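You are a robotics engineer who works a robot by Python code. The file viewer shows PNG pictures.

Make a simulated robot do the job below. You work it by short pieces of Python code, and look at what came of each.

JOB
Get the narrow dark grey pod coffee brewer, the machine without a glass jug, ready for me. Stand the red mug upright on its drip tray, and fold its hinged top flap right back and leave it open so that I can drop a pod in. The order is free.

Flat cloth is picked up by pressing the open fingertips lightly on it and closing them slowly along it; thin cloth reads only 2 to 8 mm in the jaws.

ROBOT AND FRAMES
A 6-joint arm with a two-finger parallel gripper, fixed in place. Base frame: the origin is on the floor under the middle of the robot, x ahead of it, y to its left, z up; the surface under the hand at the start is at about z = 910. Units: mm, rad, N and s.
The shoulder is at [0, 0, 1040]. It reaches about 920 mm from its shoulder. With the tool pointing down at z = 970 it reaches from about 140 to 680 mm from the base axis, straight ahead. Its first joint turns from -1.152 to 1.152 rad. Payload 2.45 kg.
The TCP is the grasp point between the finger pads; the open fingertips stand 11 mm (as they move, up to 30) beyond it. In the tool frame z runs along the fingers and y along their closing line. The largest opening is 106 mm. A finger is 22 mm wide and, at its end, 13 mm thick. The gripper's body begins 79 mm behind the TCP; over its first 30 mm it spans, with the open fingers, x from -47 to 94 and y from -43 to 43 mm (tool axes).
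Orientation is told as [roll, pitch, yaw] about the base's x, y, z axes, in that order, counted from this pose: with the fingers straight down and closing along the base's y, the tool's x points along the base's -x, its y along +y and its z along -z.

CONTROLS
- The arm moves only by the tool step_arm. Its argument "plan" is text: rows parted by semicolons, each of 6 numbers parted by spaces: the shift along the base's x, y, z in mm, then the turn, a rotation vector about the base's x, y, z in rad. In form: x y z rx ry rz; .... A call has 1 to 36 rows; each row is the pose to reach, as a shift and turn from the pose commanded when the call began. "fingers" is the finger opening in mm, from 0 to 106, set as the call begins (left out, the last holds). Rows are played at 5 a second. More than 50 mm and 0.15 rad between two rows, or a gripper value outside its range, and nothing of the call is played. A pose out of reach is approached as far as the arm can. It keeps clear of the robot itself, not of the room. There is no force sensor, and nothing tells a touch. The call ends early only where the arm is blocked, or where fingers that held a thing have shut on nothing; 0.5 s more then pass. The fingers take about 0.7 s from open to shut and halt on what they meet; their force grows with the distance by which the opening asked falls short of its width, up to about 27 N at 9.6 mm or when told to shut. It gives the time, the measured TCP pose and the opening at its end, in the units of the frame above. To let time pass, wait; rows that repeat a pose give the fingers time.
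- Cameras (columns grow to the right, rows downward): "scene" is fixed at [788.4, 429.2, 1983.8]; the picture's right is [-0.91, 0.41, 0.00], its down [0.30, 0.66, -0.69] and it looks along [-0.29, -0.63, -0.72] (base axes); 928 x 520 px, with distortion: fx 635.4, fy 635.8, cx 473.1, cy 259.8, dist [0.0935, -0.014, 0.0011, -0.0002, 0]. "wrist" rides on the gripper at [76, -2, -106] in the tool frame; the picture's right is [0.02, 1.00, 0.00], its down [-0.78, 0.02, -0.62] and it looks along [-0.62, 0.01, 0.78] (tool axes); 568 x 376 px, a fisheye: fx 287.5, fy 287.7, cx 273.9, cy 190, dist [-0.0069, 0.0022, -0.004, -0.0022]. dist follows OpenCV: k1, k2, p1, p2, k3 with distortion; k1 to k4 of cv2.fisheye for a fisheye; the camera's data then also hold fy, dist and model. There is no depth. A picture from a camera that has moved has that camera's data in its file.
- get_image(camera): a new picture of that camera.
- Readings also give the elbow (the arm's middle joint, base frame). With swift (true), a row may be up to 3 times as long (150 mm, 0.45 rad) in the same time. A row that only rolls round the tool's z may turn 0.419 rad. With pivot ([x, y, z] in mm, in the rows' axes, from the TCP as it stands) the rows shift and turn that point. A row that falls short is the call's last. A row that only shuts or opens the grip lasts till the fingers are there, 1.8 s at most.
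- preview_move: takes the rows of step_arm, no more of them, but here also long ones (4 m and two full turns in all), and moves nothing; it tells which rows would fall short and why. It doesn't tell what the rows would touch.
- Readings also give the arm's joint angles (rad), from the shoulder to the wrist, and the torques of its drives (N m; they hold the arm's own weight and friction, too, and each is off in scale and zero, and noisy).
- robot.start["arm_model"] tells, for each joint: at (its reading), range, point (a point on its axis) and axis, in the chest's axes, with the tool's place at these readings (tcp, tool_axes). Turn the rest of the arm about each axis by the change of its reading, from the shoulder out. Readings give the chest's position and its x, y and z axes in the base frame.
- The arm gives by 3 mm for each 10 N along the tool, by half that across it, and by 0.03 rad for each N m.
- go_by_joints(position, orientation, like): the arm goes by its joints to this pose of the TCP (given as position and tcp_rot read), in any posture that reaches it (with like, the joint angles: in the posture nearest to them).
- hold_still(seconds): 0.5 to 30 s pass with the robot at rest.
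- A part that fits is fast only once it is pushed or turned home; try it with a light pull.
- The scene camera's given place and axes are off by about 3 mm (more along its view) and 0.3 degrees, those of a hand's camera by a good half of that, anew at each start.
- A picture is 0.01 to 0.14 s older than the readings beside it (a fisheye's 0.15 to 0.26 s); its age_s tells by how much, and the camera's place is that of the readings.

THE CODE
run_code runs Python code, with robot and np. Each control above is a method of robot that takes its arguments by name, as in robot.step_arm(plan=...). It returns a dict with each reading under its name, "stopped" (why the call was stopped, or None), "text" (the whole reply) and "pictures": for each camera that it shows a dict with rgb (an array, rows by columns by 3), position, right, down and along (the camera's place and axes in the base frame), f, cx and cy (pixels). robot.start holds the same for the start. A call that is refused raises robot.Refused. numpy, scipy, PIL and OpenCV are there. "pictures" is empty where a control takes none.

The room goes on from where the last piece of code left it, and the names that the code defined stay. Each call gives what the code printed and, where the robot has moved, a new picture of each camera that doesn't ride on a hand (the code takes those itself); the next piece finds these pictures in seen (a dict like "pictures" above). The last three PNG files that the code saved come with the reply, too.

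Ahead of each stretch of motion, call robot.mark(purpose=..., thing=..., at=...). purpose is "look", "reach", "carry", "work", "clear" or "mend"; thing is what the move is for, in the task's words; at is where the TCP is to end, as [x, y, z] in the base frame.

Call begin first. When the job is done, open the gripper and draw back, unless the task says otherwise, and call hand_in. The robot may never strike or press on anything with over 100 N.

Request:
begin()

```text
The code runs in /workdir/runs/start0.
time: 0.0
position: [498.7, 119.2, 1228.0]
tcp_rot: [-0.001, 0.002, -0.001]
grip_width: 106.0
joint angles: [-0.234, 0.565, 0.0, 1.019, 0.0, 1.571, 0.234]
joint torques: [-0.35, -14.25, -0.97, -7.46, 0.06, -0.18, -0.19]
elbow: [162.7, 36.8, 1304.7]
chest position: [-0.7, 0.7, 1041.1]
chest axes: [[1.0, 0.0, 0.0], [0.0, 1.0, 0.0], [0.0, 0.0, 1.0]]
at 0 s; pictures: scene
```

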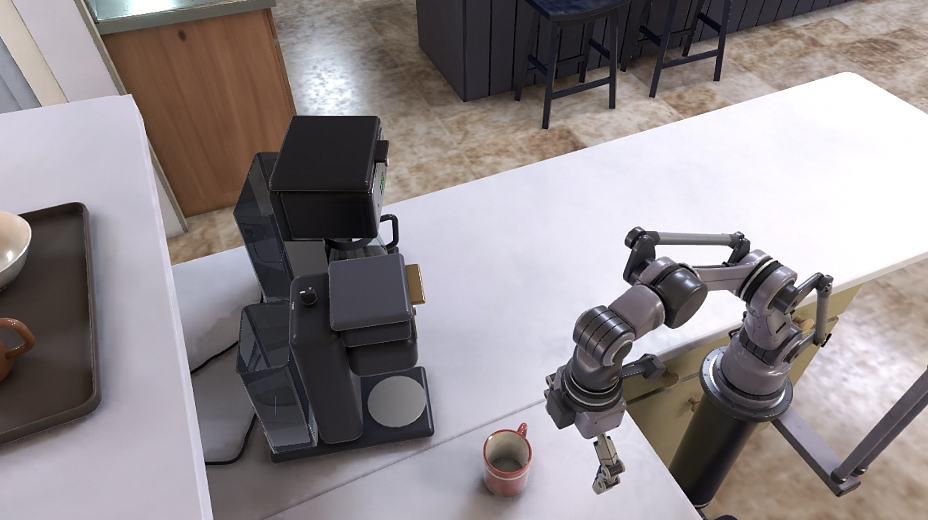

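```python
from PIL import Image
import cv2, json
print(robot.start.keys())
print(robot.start['text'])
print(robot.start['arm_model'])
s=robot.get_image(camera='scene'); w=robot.get_image(camera='wrist')
S0=s['pictures']['scene']; W0=w['pictures']['wrist']
print({k:v for k,v in S0.items() if k!='rgb'}); print({k:v for k,v in W0.items() if k!='rgb'})
Image.fromarray(W0['rgb']).resize((1136,752),Image.LANCZOS).save('w.png')
Image.fromarray(S0['rgb']).crop((220,220,580,520)).resize((1440,1200),Image.LANCZOS).save('s.png')
```

```text
dict_keys(['stopped', 'text', 'time', 'position', 'tcp_rot', 'grip_width', 'joint angles', 'joint torques', 'elbow', 'chest position', 'chest axes', 'pictures', 'arm_model'])
time: 0.0
position: [498.7, 119.2, 1228.0]
tcp_rot: [-0.001, 0.002, -0.001]
grip_width: 106.0
joint angles: [-0.234, 0.565, 0.0, 1.019, 0.0, 1.571, 0.234]
joint torques: [-0.35, -14.25, -0.97, -7.46, 0.06, -0.18, -0.19]
elbow: [162.7, 36.8, 1304.7]
chest position: [-0.7, 0.7, 1041.1]
chest axes: [[1.0, 0.0, 0.0], [0.0, 1.0, 0.0], [0.0, 0.0, 1.0]]
{'at': [-0.23387, 0.56566, 0.0, 1.01945, 0.0, 1.57062, 0.23387], 'range': [[-1.11701, 1.11701], [-0.90757, 1.46608], [0.0, 0.0], [0.48869, 2.9147], [-2.86234, 2.86234], [-2.00713, 2.00713], [-3.00197, 3.00197]], 'point': [[0.0, 0.0, -115.0], [0.0, 0.0, 0.0], [48.8, 11.6, 79.0], [162.7, 38.8, 263.4], [401.3, 95.6, 414.3], [498.6, 118.8, 414.3], [498.6, 118.8, 350.3]], 'axis': [[0.0, 0.0, -1.0], [0.0, 0.0, 0.0], [0.0, 0.0, 0.0], [0.0, 0.0, 0.0], [0.9728, 0.2318, 0.0], [-0.2318, 0.9728, -0.0001], [0.0001, 0.0, -1.0]], 'slides': [False, False, False, False, False, False, False], 'tcp': [498.6, 118.8, 188.3], 'tool_axes': [[-1.0, 0.0, -0.0001], [0.0, 1.0, 0.0], [0.0001, 0.0, -1.0]]}
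{'position': array([ 788.4,  429.2, 1983.8]), 'right': array([-0.911 ,  0.4125,  0.    ]), 'down': array([ 0.2977,  0.6574, -0.6922]), 'along': array([-0.2855, -0.6306, -0.7217]), 'f': 635.4, 'cx': 473.1, 'cy': 259.8, 'fy': 635.8, 'dist': array([ 0.0935, -0.014 ,  0.0011, -0.0002,  0.    ]), 'model': 'radial', 'age_s': 0.037}
{'position': array([ 422.7,  116.3, 1334.8]), 'right': array([-2.130e-02,  9.998e-01,  1.000e-04]), 'down': array([0.7833, 0.0167, 0.6215]), 'along': array([ 0.6214,  0.0133, -0.7834]), 'f': 287.5, 'cx': 273.9, 'cy': 190.0, 'fy': 287.7, 'dist': array([-0.0069,  0.0022, -0.004 , -0.0022]), 'model': 'fisheye', 'age_s': 0.229}
at 0 s; pictures: w.png, s.png
```

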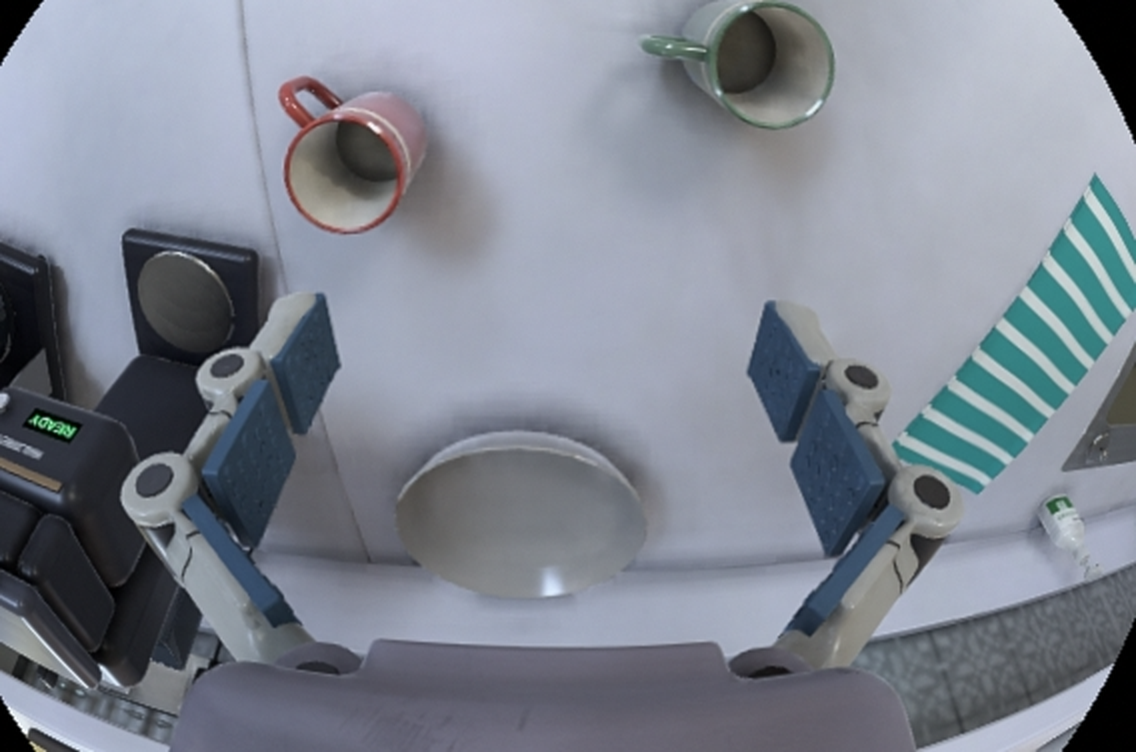

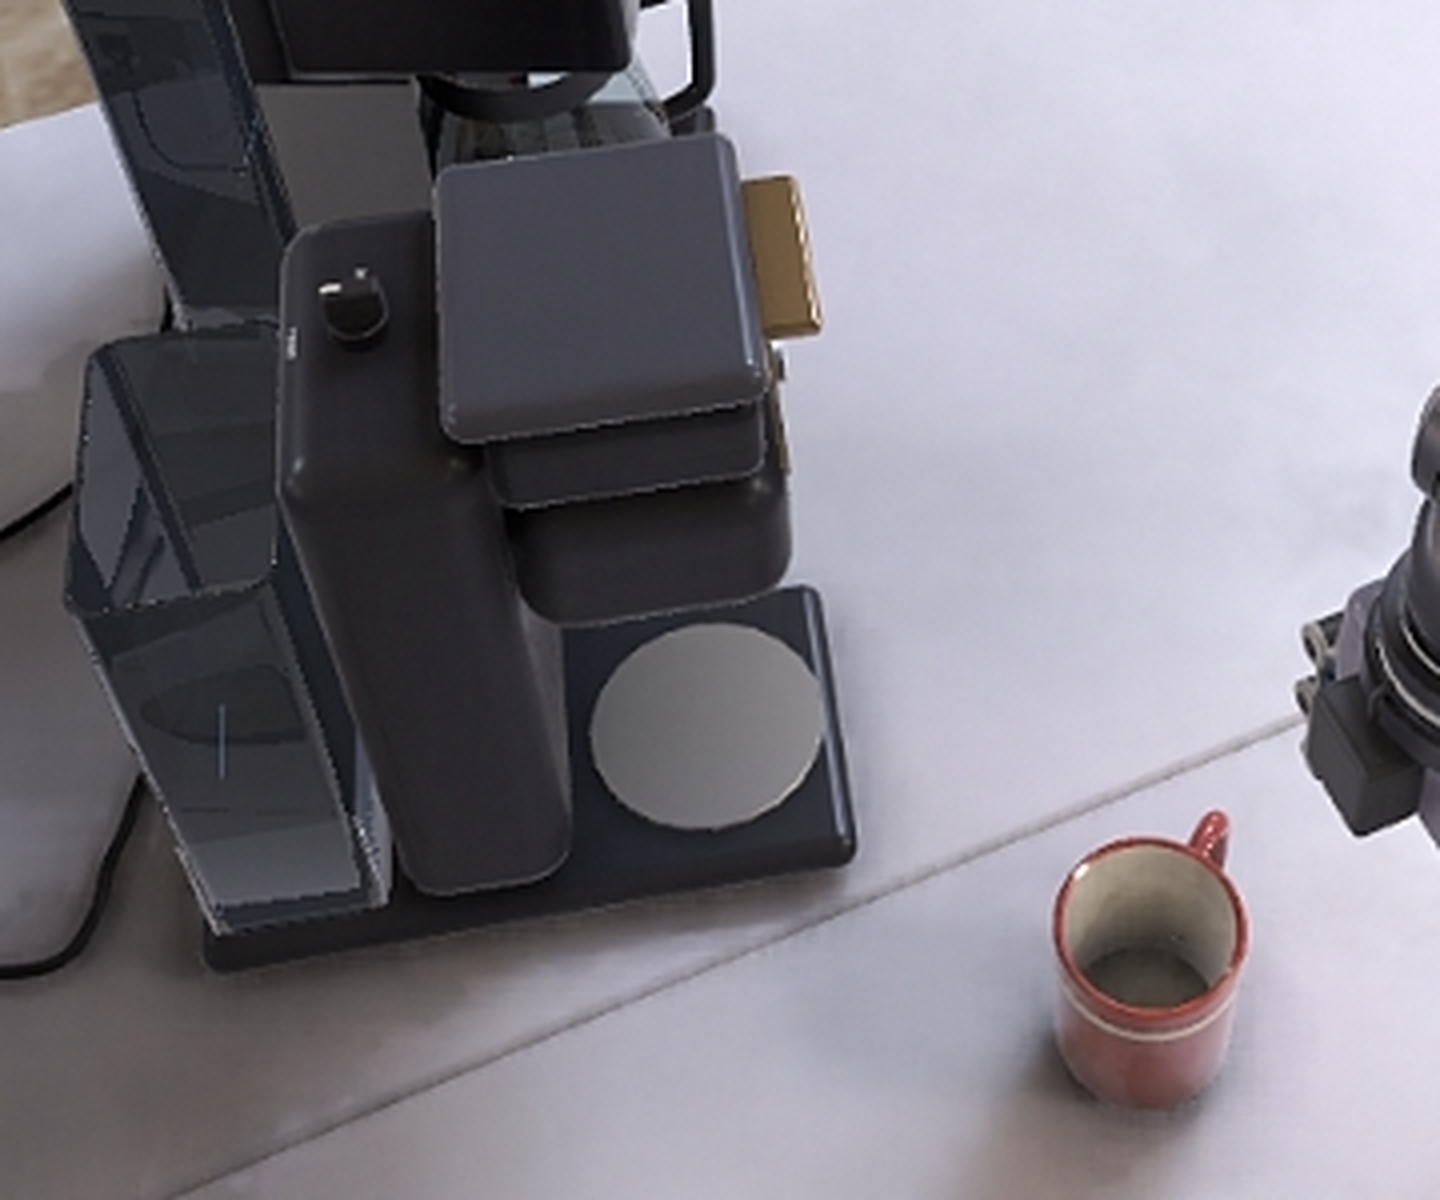

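```python
from scipy.spatial.transform import Rotation as Rot
from scipy.optimize import least_squares
np.set_printoptions(precision=3,suppress=True)
def KM(P): return np.array([[P['f'],0,P['cx']],[0,P['fy'],P['cy']],[0,0,1.]])
def RM(P): return np.array([P['right'],P['down'],P['along']],float)
def ray(P,uv):
    uv=np.array(uv,float).reshape(-1,1,2)
    if P['model']=='fisheye':
        d=np.array(P['dist']); out=[]
        for u,v in uv[:,0]:
            x=(u-P['cx'])/P['f']; y=(v-P['cy'])/P['fy']; td=np.hypot(x,y); t=td
            for _ in range(30):
                f=t*(1+d[0]*t**2+d[1]*t**4+d[2]*t**6+d[3]*t**8)-td
                t-=f/(1+3*d[0]*t**2+5*d[1]*t**4+7*d[2]*t**6+9*d[3]*t**8)
            out.append([np.sin(t)*x/max(td,1e-9),np.sin(t)*y/max(td,1e-9),np.cos(t)])
        c=np.array(out)
    else:
        n=cv2.undistortPoints(uv,KM(P),np.array(P['dist'],float))[:,0]
        c=np.c_[n,np.ones(len(n))]
    d=c@RM(P); d/=np.linalg.norm(d,axis=1)[:,None]
    return d if len(d)>1 else d[0]
def proj(P,X):
    X=np.array(X,float).reshape(-1,3); c=(X-P['position'])@RM(P).T
    if P['model']=='fisheye':
        d=P['dist']; r=np.hypot(c[:,0],c[:,1]); t=np.arctan2(r,c[:,2])
        td=t*(1+d[0]*t**2+d[1]*t**4+d[2]*t**6+d[3]*t**8)
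        o=np.c_[P['f']*td*c[:,0]/r+P['cx'],P['fy']*td*c[:,1]/r+P['cy']]
    else:
        o=cv2.projectPoints(c,np.zeros(3),np.zeros(3),KM(P),np.array(P['dist'],float))[0][:,0]
    return o
def onz(P,uv,z):
    d=ray(P,uv); p=P['position']
    if d.ndim==1: return p+d*(z-p[2])/d[2]
    return p+d*((z-p[2])/d[:,2])[:,None]
def tri(*obs):
    A=np.zeros((3,3)); b=np.zeros(3); L=[]
    for P,uv in obs:
        d=ray(P,uv); M=np.eye(3)-np.outer(d,d); A+=M; b+=M@P['position']; L.append((M,P['position']))
    X=np.linalg.solve(A,b)
    return X,[round(float(np.linalg.norm(M@(X-p))),1) for M,p in L]
from PIL import ImageDraw
def crop(P,box,k,name,gamma=1.0,curves=(),grid=10):
    a=P['rgb']
    if gamma!=1: a=(255*(a/255.)**gamma).astype(np.uint8)
    im=Image.fromarray(a).crop(box).resize(((box[2]-box[0])*k,(box[3]-box[1])*k),Image.BICUBIC)
    d=ImageDraw.Draw(im)
    if grid:
        for u in range(-(-box[0]//grid)*grid,box[2],grid):
            x=(u-box[0]+.5)*k; d.line([x,0,x,8],fill='yellow'); d.text((x+2,8),str(u),fill='yellow')
        for v in range(-(-box[1]//grid)*grid,box[3],grid):
            y=(v-box[1]+.5)*k; d.line([0,y,8,y],fill='yellow'); d.text((10,y-5),str(v),fill='yellow')
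    for c in curves:
        q=(proj(P,c)-[box[0],box[1]]+.5)*k
        if len(q)==1: d.ellipse([q[0,0]-3,q[0,1]-3,q[0,0]+3,q[0,1]+3],outline='lime')
        else: d.line([tuple(x) for x in q],fill='lime',width=1)
    im.save(name)
def circ(c,r,n=60):
    t=np.linspace(0,2*np.pi,n); return np.c_[c[0]+r*np.cos(t),c[1]+r*np.sin(t),np.full(n,c[2])]
s4=lambda x,y:(220+x/4-.5,220+y/4-.5)
w2=lambda x,y:(x/2-.5,y/2-.5)
print('rim',tri((S0,s4(1151,929)),(W0,w2(345,172))))
print('tray',tri((S0,s4(708,726)),(W0,w2(185,302))))
crop(S0,(465,410,555,505),10,'a.png')
crop(W0,(120,20,230,130),9,'b.png')
crop(W0,(0,100,160,376),5,'c.png',gamma=.6)
```

```text
rim (array([527.398,  -9.823, 994.435]), [0.1, 0.1])
tray (array([ 655.043, -214.835,  933.059]), [1.0, 1.0])
at 0 s; pictures: a.png, b.png, c.png
```

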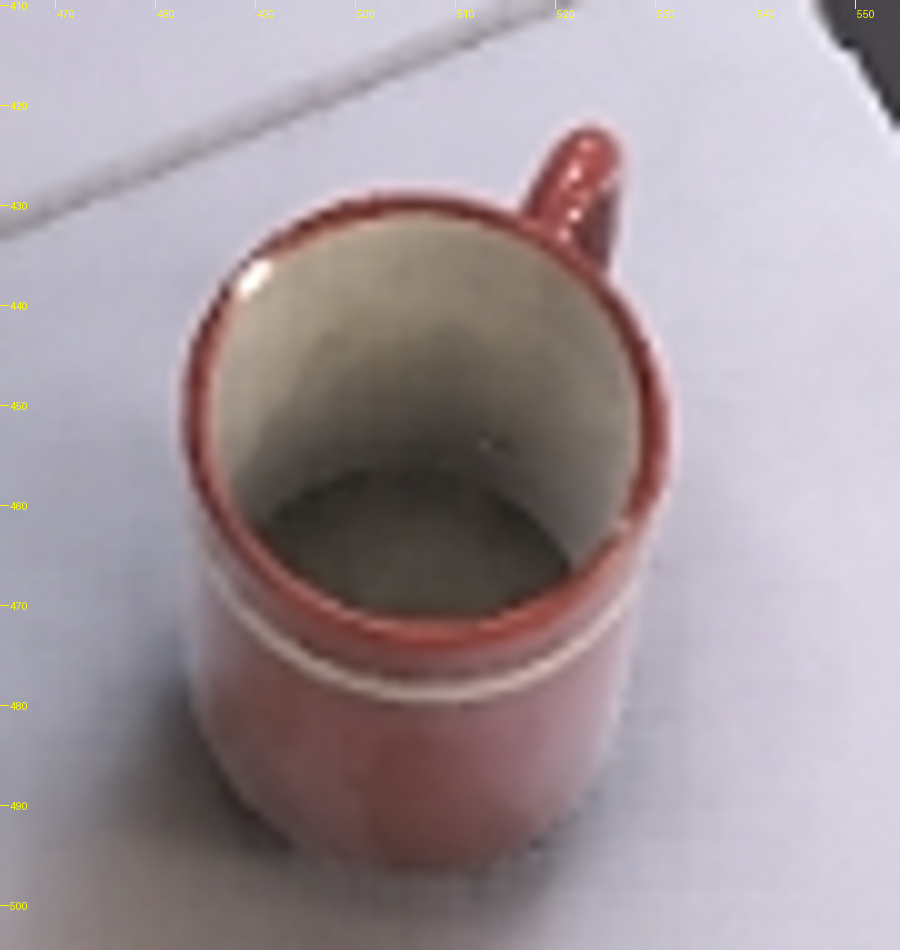

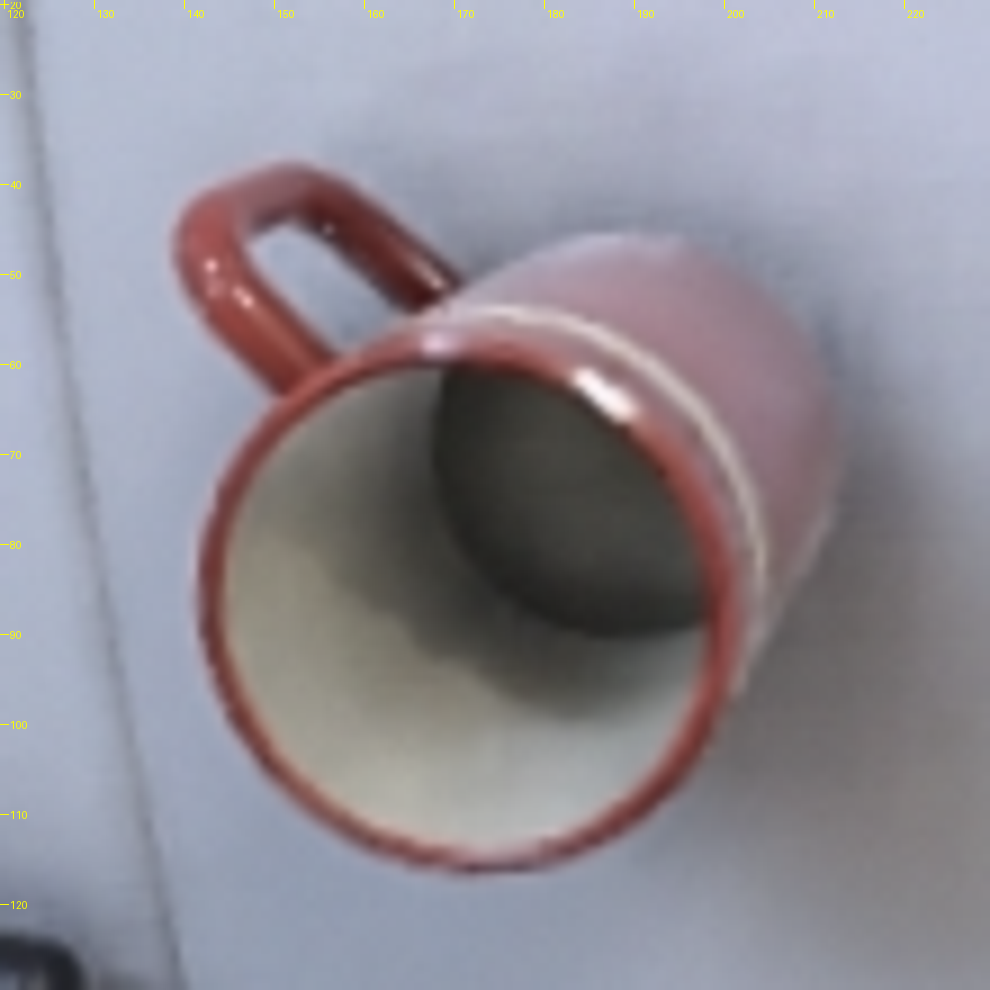

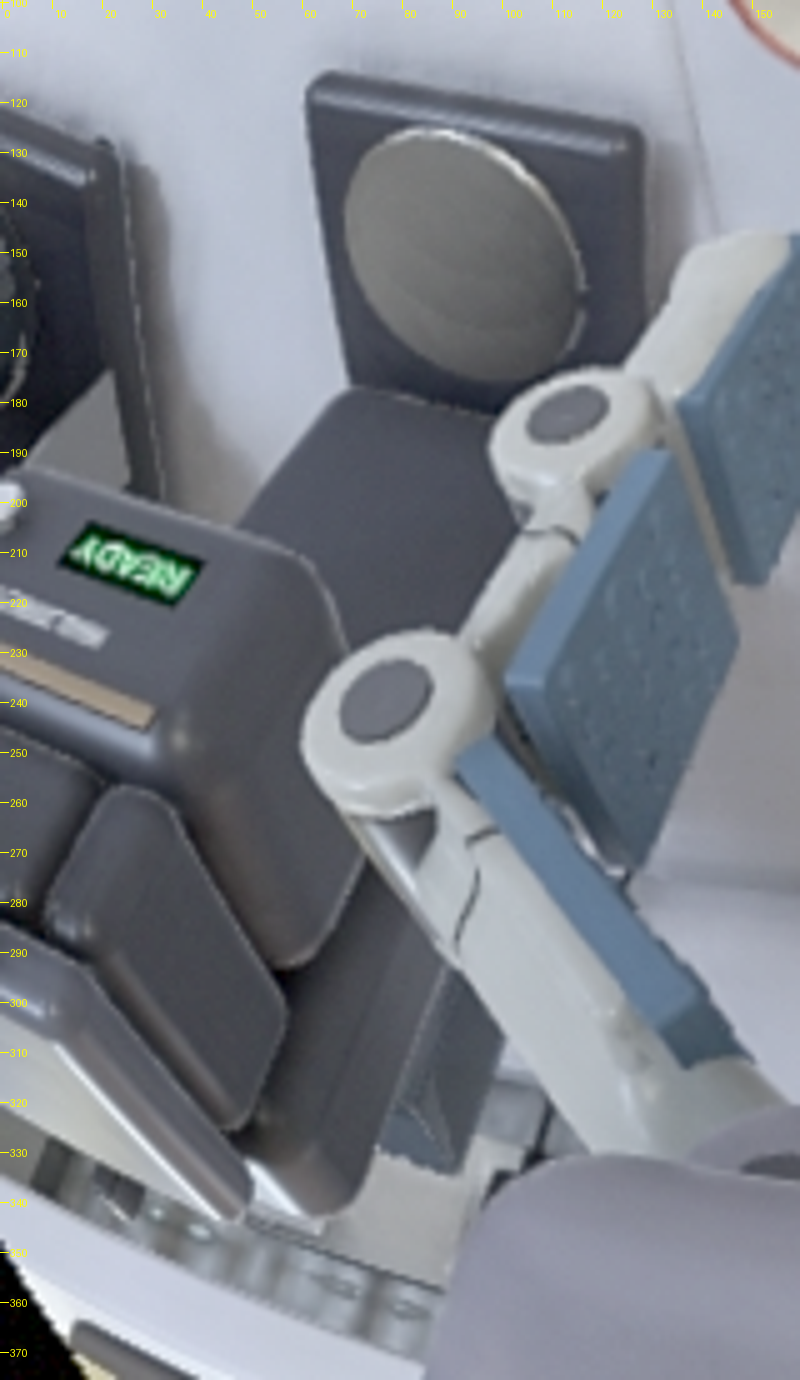

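```python
def cp(box,k): return lambda x,y:(box[0]+x/k-.5,box[1]+y/k-.5)
a=cp((465,410),10); b=cp((120,20),9); c=cp((0,100),5)
rimS=[a(*p) for p in [(181,410),(400,191),(670,425),(440,649),(240,258),(610,272),(240,565),(620,553)]]
rimW=[b(*p) for p in [(197,590),(490,876),(734,610),(450,335),(270,407),(265,770),(665,795),(665,425)]]
def fitcirc(obs,x0):
    def res(x):
        return np.concatenate([np.linalg.norm(onz(P,uv,x[2])[:,:2]-x[:2],axis=1)-x[3] for P,uv in obs])
    r=least_squares(res,x0); return r.x,r.fun
print(fitcirc([(S0,rimS),(W0,rimW)],[527,-10,994,37]))
trS=[s4(*p) for p in [(591,735),(715,623),(824,715),(700,829)]]
trW=[c(*p) for p in [(344,215),(430,128),(586,290),(505,381),(530,180),(400,330)]]
print(fitcirc([(S0,trS),(W0,trW)],[655,-215,933,50]))
print('handle top',tri((S0,a(592,150)),(W0,b(205,240))))
crop(S0,(280,235,450,400),7,'a.png',gamma=.6)
crop(S0,(250,340,450,480),6,'b.png',gamma=.6)
```

```text
(array([528.401, -10.146, 999.303,  40.406]), array([-0.487, -1.126,  0.525,  0.572, -0.4  ,  0.346,  0.426, -0.541,
        0.454,  0.648, -0.765, -0.251,  0.36 ,  0.454, -0.558,  0.342]))
(array([ 655.042, -213.794,  937.327,   54.394]), array([-0.272, -0.791, -0.086,  1.193,  1.854,  0.553,  0.119,  0.359,
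       -1.692, -1.236]))
handle top (array([474.006, -51.208, 977.409]), [0.5, 0.5])
at 0 s; pictures: a.png, b.png
```

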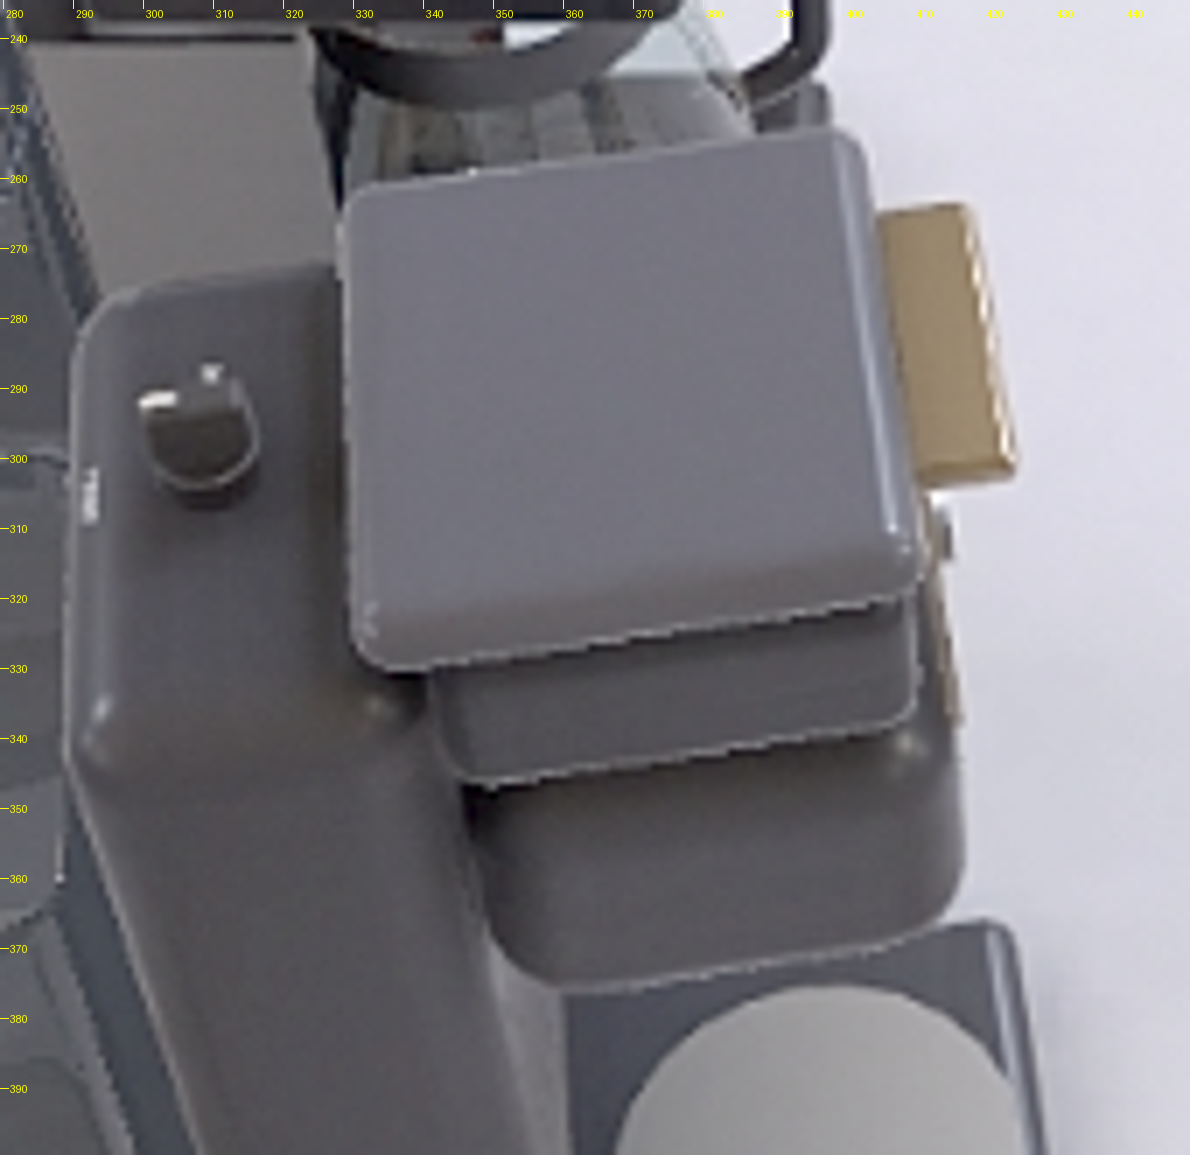

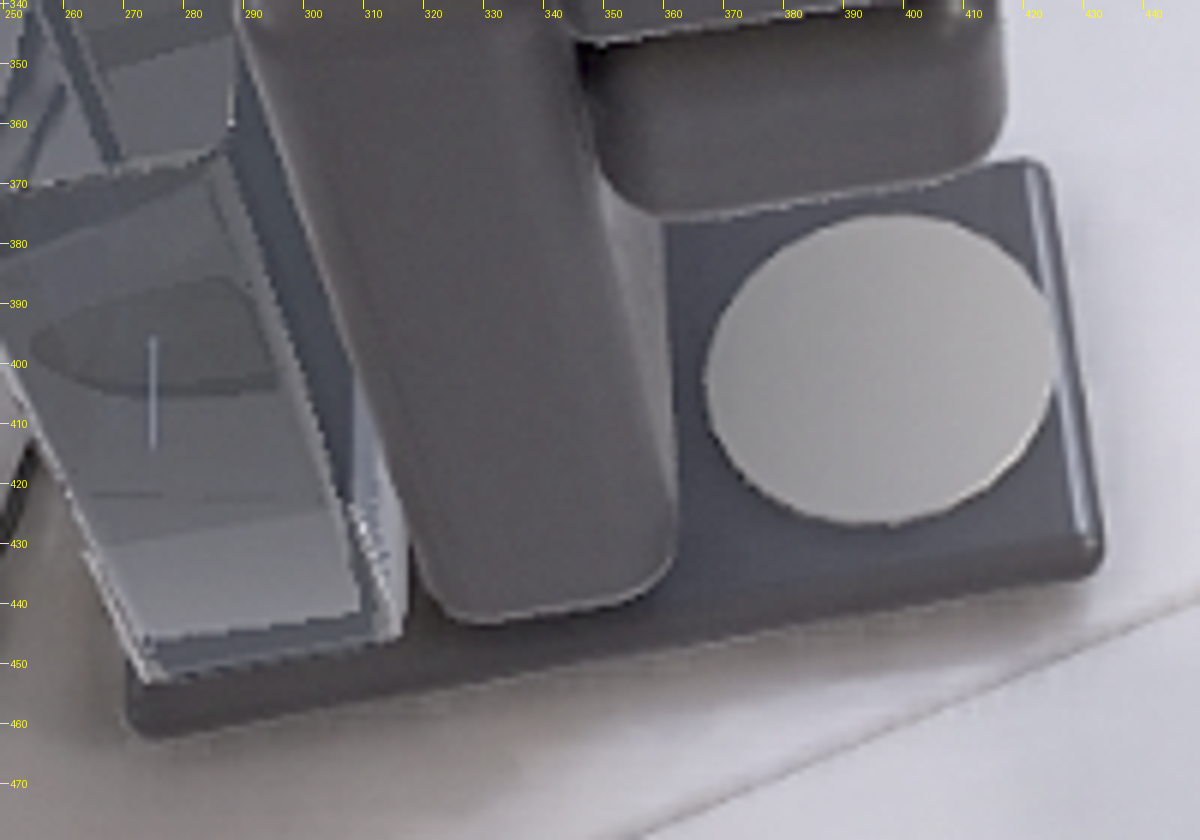

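```python
a=cp((280,235),7); b=cp((250,340),6)
e=onz(S0,[b(170,738),b(1080,580)],912); print(e, np.degrees(np.arctan2(*(e[0]-e[1])[[1,0]])))
e=onz(S0,[b(1050,175),b(1103,540)],928); print(e, np.degrees(np.arctan2(*(e[0]-e[1])[[1,0]])))
e=onz(W0,[c(330,72),c(630,121)],912); print(e, np.degrees(np.arctan2(*(e[0]-e[1])[[1,0]])))
# lid corners near side
print('lid front near corner',tri((S0,a(905,560)),(W0,c(60,1010))))
print('lid rear near corner',tri((S0,a(372,640)),(W0,c(238,1203))))
print('wall front low',tri((S0,a(905,720)),(W0,c(150,795))))
print('wall rear low',tri((S0,a(470,780)),(W0,c(285,1010))))
print('head rear low',tri((S0,a(540,980)),(W0,c(300,962))))
print('head front low',tri((S0,a(940,910)),(W0,c(305,560))))
print('stripe end',tri((S0,a(957,718)),(W0,c(152,718))))
for z in (1230,1240,1250,1260):
    print(z,onz(S0,[a(350,195),a(850,135),a(915,560),a(360,625),a(880,212),a(968,203),a(1015,462),a(920,472)],z))
```

```text
[[ 882.81  -198.298  912.   ]
 [ 622.001 -132.28   912.   ]] -14.204715589125286
[[ 580.573 -262.168  928.   ]
 [ 613.326 -133.219  928.   ]] -104.25186881593353
[[ 583.754 -272.498  912.   ]
 [ 615.463 -139.587  912.   ]] -103.4184422210573
lid front near corner (array([ 631.654, -143.41 , 1259.728]), [1.7, 1.7])
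lid rear near corner (array([ 737.606, -170.06 , 1258.811]), [1.9, 1.9])
wall front low (array([ 633.377, -150.57 , 1199.849]), [3.3, 3.3])
wall rear low (array([ 725.418, -169.856, 1202.893]), [1.2, 1.2])
head rear low (array([ 717.367, -145.405, 1185.456]), [17.9, 17.9])
head front low (array([ 631.602, -149.7  , 1122.483]), [0.2, 0.2])
stripe end (array([ 621.618, -153.047, 1187.328]), [1.1, 1.1])
1230 [[ 705.749 -320.8   1230.   ]
 [ 593.432 -291.36  1230.   ]
 [ 624.4   -164.192 1230.   ]
 [ 737.805 -196.612 1230.   ]
 [ 595.622 -264.851 1230.   ]
 [ 575.96  -259.106 1230.   ]
 [ 594.658 -181.047 1230.   ]
 [ 614.748 -187.026 1230.   ]]
1240 [[ 706.845 -310.851 1240.   ]
 [ 596.018 -281.801 1240.   ]
 [ 626.576 -156.32  1240.   ]
 [ 738.476 -188.31  1240.   ]
 [ 598.179 -255.644 1240.   ]
 [ 578.778 -249.974 1240.   ]
 [ 597.229 -172.951 1240.   ]
 [ 617.052 -178.851 1240.   ]]
1250 [[ 707.942 -300.901 1250.   ]
 [ 598.605 -272.242 1250.   ]
 [ 628.752 -148.448 1250.   ]
 [ 739.147 -180.008 1250.   ]
 [ 600.737 -246.436 1250.   ]
 [ 581.596 -240.843 1250.   ]
 [ 599.799 -164.855 1250.   ]
 [ 619.356 -170.676 1250.   ]]
1260 [[ 709.038 -290.952 1260.   ]
 [ 601.191 -262.683 1260.   ]
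 [ 630.927 -140.576 1260.   ]
 [ 739.819 -171.706 1260.   ]
 [ 603.294 -237.229 1260.   ]
 [ 584.415 -231.712 1260.   ]
 [ 602.369 -156.76  1260.   ]
 [ 621.659 -162.501 1260.   ]]
at 0 s; pictures: none, as the robot has not moved
```

```python
R0=np.diag([-1.,1,-1])
def Rtool(head,al,roll=0):  # heading deg, tilt below horizontal deg
    return Rot.from_euler('z',head,degrees=True).as_matrix()@Rot.from_euler('y',-(90-al),degrees=True).as_matrix()@R0@Rot.from_euler('z',roll,degrees=True).as_matrix()
def rpy(R): return Rot.from_matrix(R@R0.T).as_euler('xyz')
def Rof(r): return Rot.from_euler('xyz',r).as_matrix()@R0
AM=robot.start['arm_model']; ax=np.array(AM['axis'],float); ax[1]=ax[3]=ax[5]; pt=np.array(AM['point'],float); q0=np.array(AM['at'])
def fk(q):
    p=np.array(AM['tcp']); R=R0.copy()
    for i in (6,5,4,3,1,0):
        M=Rot.from_rotvec(ax[i]*(q[i]-q0[i])).as_matrix(); p=pt[i]+M@(p-pt[i]); R=M@R
    return p+[0,0,1040],R
def ik(p,R,qi):
    def res(q):
        a,B=fk(q); return np.r_[a-p,200*Rot.from_matrix(B@R.T).as_rotvec(),q[2]]
    r=least_squares(res,qi); return r.x,r.cost
print('green',onz(W0,w2(771,65),1000),onz(W0,w2(645,45),980),'bowl',onz(W0,w2(520,520),970),onz(W0,w2(520,447),970))
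mug=np.array([528.2,-10.1]); G=np.r_[mug,966]; Rg=Rtool(20,35)
pre=G-95*Rg[:,2]+[0,0,5]
qp,cst=ik(pre,Rg,[.3,0,0,2.5,-.8,-.7,.8]); print(pre,qp,cst,rpy(Rg))
qg,cst=ik(G,Rg,qp); print(qg,cst)
qq,cst=ik([655,-214,993],Rtool(-14,35),qg); print(qq,cst)
for t in np.linspace(0,1,11):
    p,R=fk(q0+(qp-q0)*t); print(round(t,1),p,R[:,2],R[:,0])
p0=np.array(robot.start['position']); Rs=Rof(robot.start['tcp_rot'])
row=np.r_[pre-p0,Rot.from_matrix(Rg@Rs.T).as_rotvec()]
print(robot.preview_move(plan=' '.join('%.4f'%x for x in row))['text'])
```

```text
green [ 450.94   246.282 1000.   ] [449.956 173.699 980.   ] bowl [894.986  96.777 970.   ] [788.047  98.299 970.   ]
[ 455.074  -36.716 1025.49 ] [ 0.342 -0.075  0.     2.619 -1.226 -0.588  0.72 ] 9.095359267926775e-27 [ 0.    -0.96   0.349]
[ 0.204  0.249  0.     2.462 -0.844 -0.614  0.404] 2.2803831120584e-27
[ 0.342  0.585  0.     1.903 -0.273 -0.3    0.205] 3.764630304908135e-24
0.0 [ 498.6  118.8 1228.3] [ 0.  0. -1.] [-1.  0.  0.]
0.1 [ 531.843   67.354 1207.986] [ 0.139 -0.096 -0.986] [-0.986  0.08  -0.147]
0.2 [ 556.813   16.278 1191.423] [ 0.267 -0.19  -0.945] [-0.951  0.107 -0.291]
0.3 [ 573.664  -29.759 1177.252] [ 0.384 -0.264 -0.885] [-0.904  0.089 -0.419]
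0.4 [ 582.725  -67.03  1163.458] [ 0.491 -0.304 -0.816] [-0.85   0.038 -0.526]
0.5 [ 584.094  -92.966 1147.915] [ 0.589 -0.304 -0.749] [-0.792 -0.032 -0.609]
0.6 [ 577.421 -106.167 1128.98 ] [ 0.673 -0.259 -0.693] [-0.733 -0.105 -0.672]
0.7 [ 561.939 -106.276 1105.996] [ 0.739 -0.172 -0.652] [-0.674 -0.168 -0.72 ]
0.8 [ 536.724  -93.808 1079.602] [ 0.78  -0.047 -0.623] [-0.618 -0.208 -0.758]
0.9 [ 501.101  -69.998 1051.763] [ 0.792  0.107 -0.601] [-0.571 -0.219 -0.791]
1.0 [ 455.074  -36.716 1025.49 ] [ 0.77   0.28  -0.574] [-0.539 -0.196 -0.819]
every row is in reach
at 0 s; pictures: scene
```

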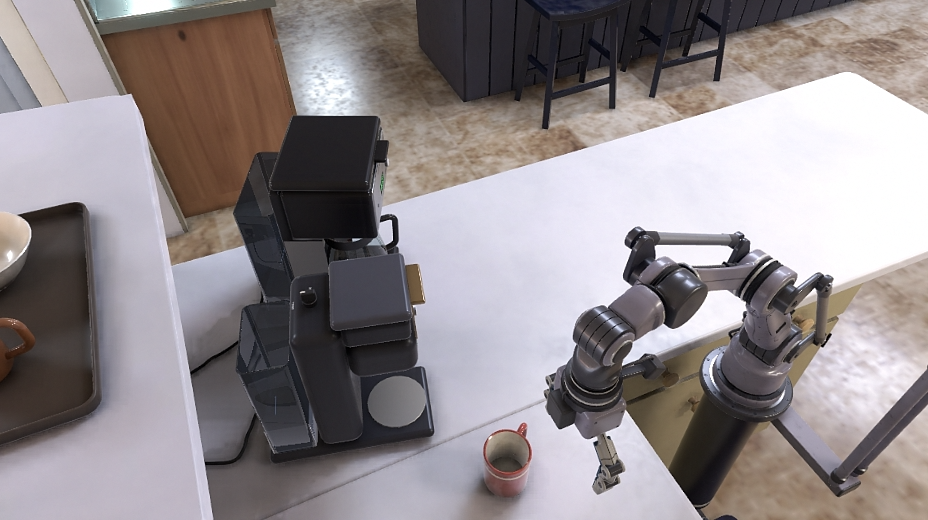

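```python
CMD=[np.array([498.6,118.9,1228.2]),R0.copy()]
def rows(poses):
    return '; '.join(' '.join('%.4f'%x for x in np.r_[np.array(p)-CMD[0],Rot.from_matrix(R@CMD[1].T).as_rotvec()]) for p,R in poses)
def steps(poses):
    L=[tuple(CMD)]+list(poses)
    return [(round(float(np.linalg.norm(b[0]-a[0])),1),round(float(Rot.from_matrix(b[1]@a[1].T).magnitude()),3)) for a,b in zip(L,L[1:])]
def run(poses,fingers=None):
    kw={} if fingers is None else dict(fingers=fingers)
    r=robot.step_arm(plan=rows(poses),**kw)
    print(r['text']); print('stopped:',r['stopped'],'| aim',poses[-1][0],rpy(poses[-1][1]))
    CMD[0]=np.array(poses[-1][0],float); CMD[1]=poses[-1][1].copy()
    return r
Rg=Rtool(18,35); G=np.r_[mug,966]; pre=G-100*Rg[:,2]+[0,0,8]
qp,_=ik(pre,Rg,qp); print(pre,qp)
def ikpos(p,w,qi):
    f=lambda x:np.r_[x[0],x[1],0,x[2],w]
    r=least_squares(lambda x:fk(f(x))[0]-p,qi[[0,1,3]]); return f(r.x)
path=[];q=q0.copy();N=18
for i in range(1,N+1):
    t=i/N; s=.5*t+.5*(3*t*t-2*t**3)
    roll=qp[4]*max(0,(s-.45)/.55)**2
    pit=q0[5]+(qp[5]-q0[5])*(1-(1-s)**1.5)
    q7=q0[6]*(1-s)+ (qp[6]+qp[4])*s - roll
    p=CMD[0]+(pre-CMD[0])*s+np.array([-25,0,10])*np.sin(np.pi*s)
    q=ikpos(p,[roll,pit,q7],q); R=fk(q)[1]; path.append((p,R)); print(i,p,q,rpy(R))
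print(steps(path)); print(robot.preview_move(plan=rows(path))['text'])
```

```text
[ 450.294  -35.413 1031.358] [ 0.326 -0.118 -0.     2.64  -1.2   -0.552  0.739]
1 [ 494.515  113.926 1222.866] [-0.226  0.479  0.     1.161 -0.     1.469  0.211] [ 0.01  -0.046  0.015]
2 [ 489.428  107.681 1216.153] [-0.217  0.379  0.     1.32  -0.     1.343  0.183] [ 0.021 -0.112  0.032]
3 [ 483.555  100.325 1208.198] [-0.205  0.27   0.     1.489 -0.     1.199  0.15 ] [ 0.03  -0.196  0.051]
4 [ 477.175   92.017 1199.112] [-0.19   0.158  0.     1.66  -0.     1.041  0.113] [ 0.034 -0.295  0.073]
5 [ 470.615   82.915 1188.985] [-0.174  0.047  0.     1.831 -0.     0.873  0.072] [ 0.031 -0.404  0.096]
6 [ 464.234   73.178 1177.898] [-0.156 -0.058  0.     1.995 -0.     0.701  0.028] [ 0.016 -0.518  0.124]
7 [ 458.387   62.964 1165.929] [-0.136 -0.153  0.     2.149 -0.     0.528 -0.018] [-0.013 -0.63   0.159]
8 [ 453.383   52.433 1153.179] [-0.115 -0.232  0.     2.291 -0.     0.359 -0.065] [-0.059 -0.736  0.203]
9 [ 449.447   41.743 1139.779] [-0.094 -0.293  0.     2.415 -0.01   0.198 -0.104] [-0.126 -0.827  0.261]
10 [ 446.69    31.054 1125.907] [-0.071 -0.332  0.     2.522 -0.056  0.048 -0.105] [-0.21  -0.902  0.333]
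11 [ 445.101   20.523 1111.791] [-0.04  -0.351  0.     2.608 -0.14  -0.089 -0.07 ] [-0.293 -0.958  0.408]
12 [ 444.554   10.309 1097.703] [ 0.004 -0.349  0.     2.672 -0.255 -0.21   0.   ] [-0.352 -0.998  0.469]
13 [ 444.839    0.572 1083.949] [ 0.059 -0.33   0.     2.713 -0.398 -0.313  0.099] [-0.369 -1.026  0.502]
14 [ 445.7     -8.53  1070.854] [ 0.124 -0.296  0.     2.732 -0.56  -0.398  0.22 ] [-0.335 -1.042  0.496]
15 [ 446.878  -16.838 1058.744] [ 0.189 -0.253  0.     2.728 -0.732 -0.464  0.355] [-0.257 -1.044  0.456]
16 [ 448.145  -24.194 1047.933] [ 0.249 -0.205  0.     2.707 -0.904 -0.511  0.493] [-0.158 -1.029  0.398]
17 [ 449.324  -30.439 1038.714] [ 0.295 -0.158  0.     2.675 -1.064 -0.54   0.625] [-0.066 -0.999  0.346]
18 [ 450.294  -35.413 1031.358] [ 0.326 -0.118  0.     2.64  -1.2   -0.552  0.739] [ 0.    -0.96   0.314]
[(8.4, 0.049), (10.5, 0.069), (12.3, 0.087), (13.9, 0.102), (15.1, 0.112), (16.1, 0.117), (16.8, 0.117), (17.3, 0.112), (17.6, 0.104), (17.7, 0.092), (17.7, 0.075), (17.4, 0.054), (16.9, 0.034), (16.0, 0.033), (14.7, 0.047), (13.1, 0.06), (11.2, 0.063), (8.9, 0.058)]
every row is in reach
at 0 s; pictures: scene
```

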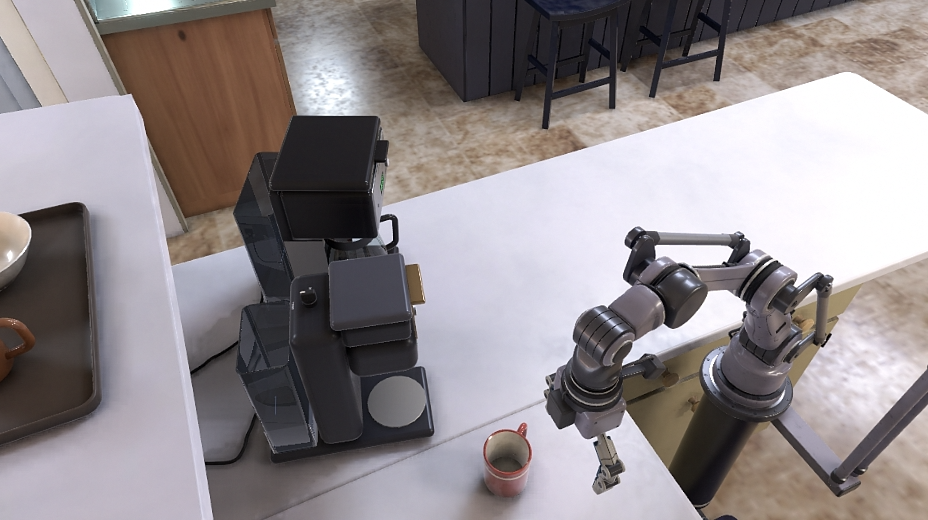

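```python
path=[];q=q0.copy();N=17
for i in range(1,N+1):
    t=i/N; s=.5*t+.5*(3*t*t-2*t**3)
    roll=qp[4]*max(0,(s-.45)/.55)**2
    pit=q0[5]+(qp[5]-q0[5])*(1-(1-s)**1.5)
    q7=q0[6]*(1-s)**2+qp[6]*max(0,(s-.45)/.55)**2
    p=CMD[0]+(pre-CMD[0])*s+np.array([0,0,10])*np.sin(np.pi*s)
    q=ikpos(p,[roll,pit,q7],q); R=fk(q)[1]; path.append((p,R))
path[-1]=(pre,Rg)
print(steps(path)); pv=robot.preview_move(plan=rows(path))['text']; print(pv)
assert 'every row is in reach' in pv
robot.mark(purpose='reach',thing='red mug',at=[float(x) for x in G])
r=run(path)
W1=robot.get_image(camera='wrist')['pictures']['wrist']
crop(W1,(0,0,568,376),2,'w.png',curves=[circ([*mug,999],40.4),circ([*mug,910],40.4),circ([655,-214,937],54)],grid=50)
```

```text
[(8.0, 0.054), (10.1, 0.075), (12.0, 0.093), (13.6, 0.106), (15.1, 0.114), (16.3, 0.116), (17.3, 0.114), (18.2, 0.106), (18.7, 0.096), (19.0, 0.084), (18.9, 0.069), (18.4, 0.052), (17.4, 0.042), (16.1, 0.045), (14.3, 0.055), (12.2, 0.061), (9.6, 0.059)]
every row is in reach
time: 3.9
position: [448.7, -35.5, 1032.0]
tcp_rot: [0.004, -0.961, 0.314]
grip_width: 106.0
joint angles: [0.328, -0.087, 0.0, 2.292, 0.712, 0.857, -0.92]
joint torques: [0.14, -6.57, -1.31, -7.85, 0.65, -0.71, -0.22]
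elbow: [-25.2, 5.1, 1353.2]
joints allow a turn about the tool's z of: [3.84, -2.094]
chest position: [-0.7, 0.7, 1041.1]
chest axes: [[1.0, 0.0, 0.0], [0.0, 1.0, 0.0], [0.0, 0.0, 1.0]]
stopped: None | aim [ 450.294  -35.413 1031.358] [ 0.    -0.96   0.314]
at 4 s; pictures: scene, w.png
```

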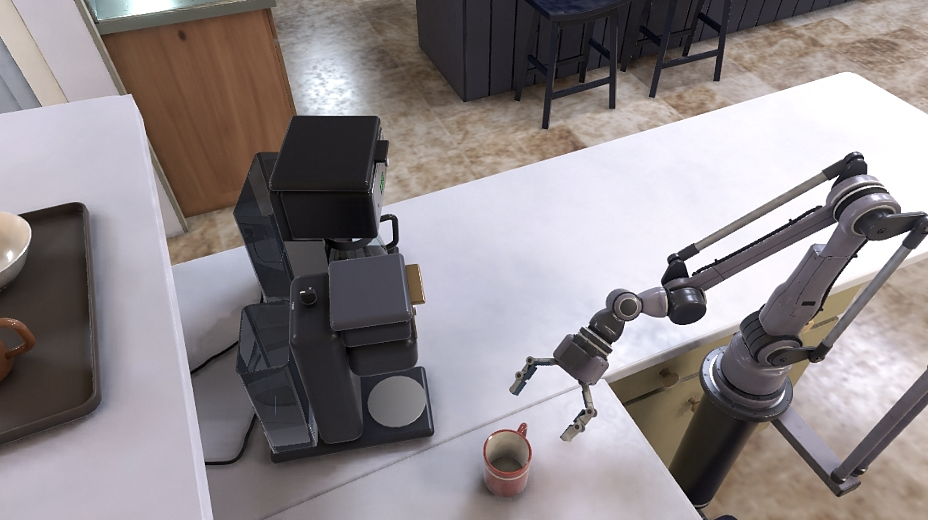

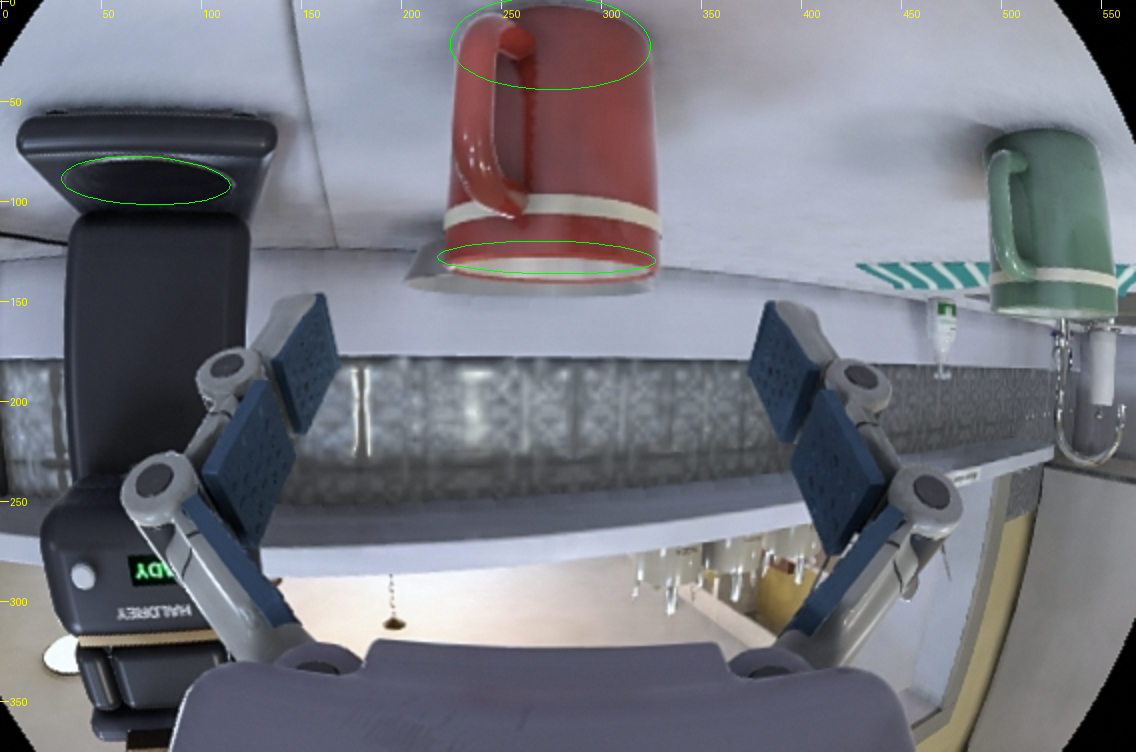

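```python
def fk(q):
    Rz=Rot.from_euler('z',-q[0]).as_matrix()
    w=Rz@np.array([312*np.sin(q[1])+288*np.sin(q[3])+100,0,312*np.cos(q[1])+288*np.cos(q[3])])+[0,0,1040]
    R=Rz@Rot.from_euler('x',q[4]).as_matrix()@Rot.from_euler('y',q[5]-np.pi/2).as_matrix()@R0@Rot.from_euler('z',q[6]).as_matrix()
    return w+226*R[:,2],R
p,R=fk(r['joint angles']); print(p,rpy(R))
print({k:v for k,v in W1.items() if k!='rgb'})
crop(W1,(200,0,350,160),6,'a.png',gamma=.8)
crop(W1,(0,40,160,130),7,'b.png',gamma=.5)
crop(W1,(0,220,160,376),7,'c.png',gamma=.5)
```

```text
[ 449.796  -35.166 1031.329] [ 0.003 -0.962  0.315]
{'position': array([ 326.1,  -78.1, 1030.4]), 'right': array([-0.325,  0.946, -0.016]), 'down': array([-0.065, -0.005,  0.998]), 'along': array([0.944, 0.325, 0.063]), 'f': 287.5, 'cx': 273.9, 'cy': 190.0, 'fy': 287.7, 'dist': array([-0.007,  0.002, -0.004, -0.002]), 'model': 'fisheye', 'age_s': 0.212}
at 4 s; pictures: a.png, b.png, c.png
```

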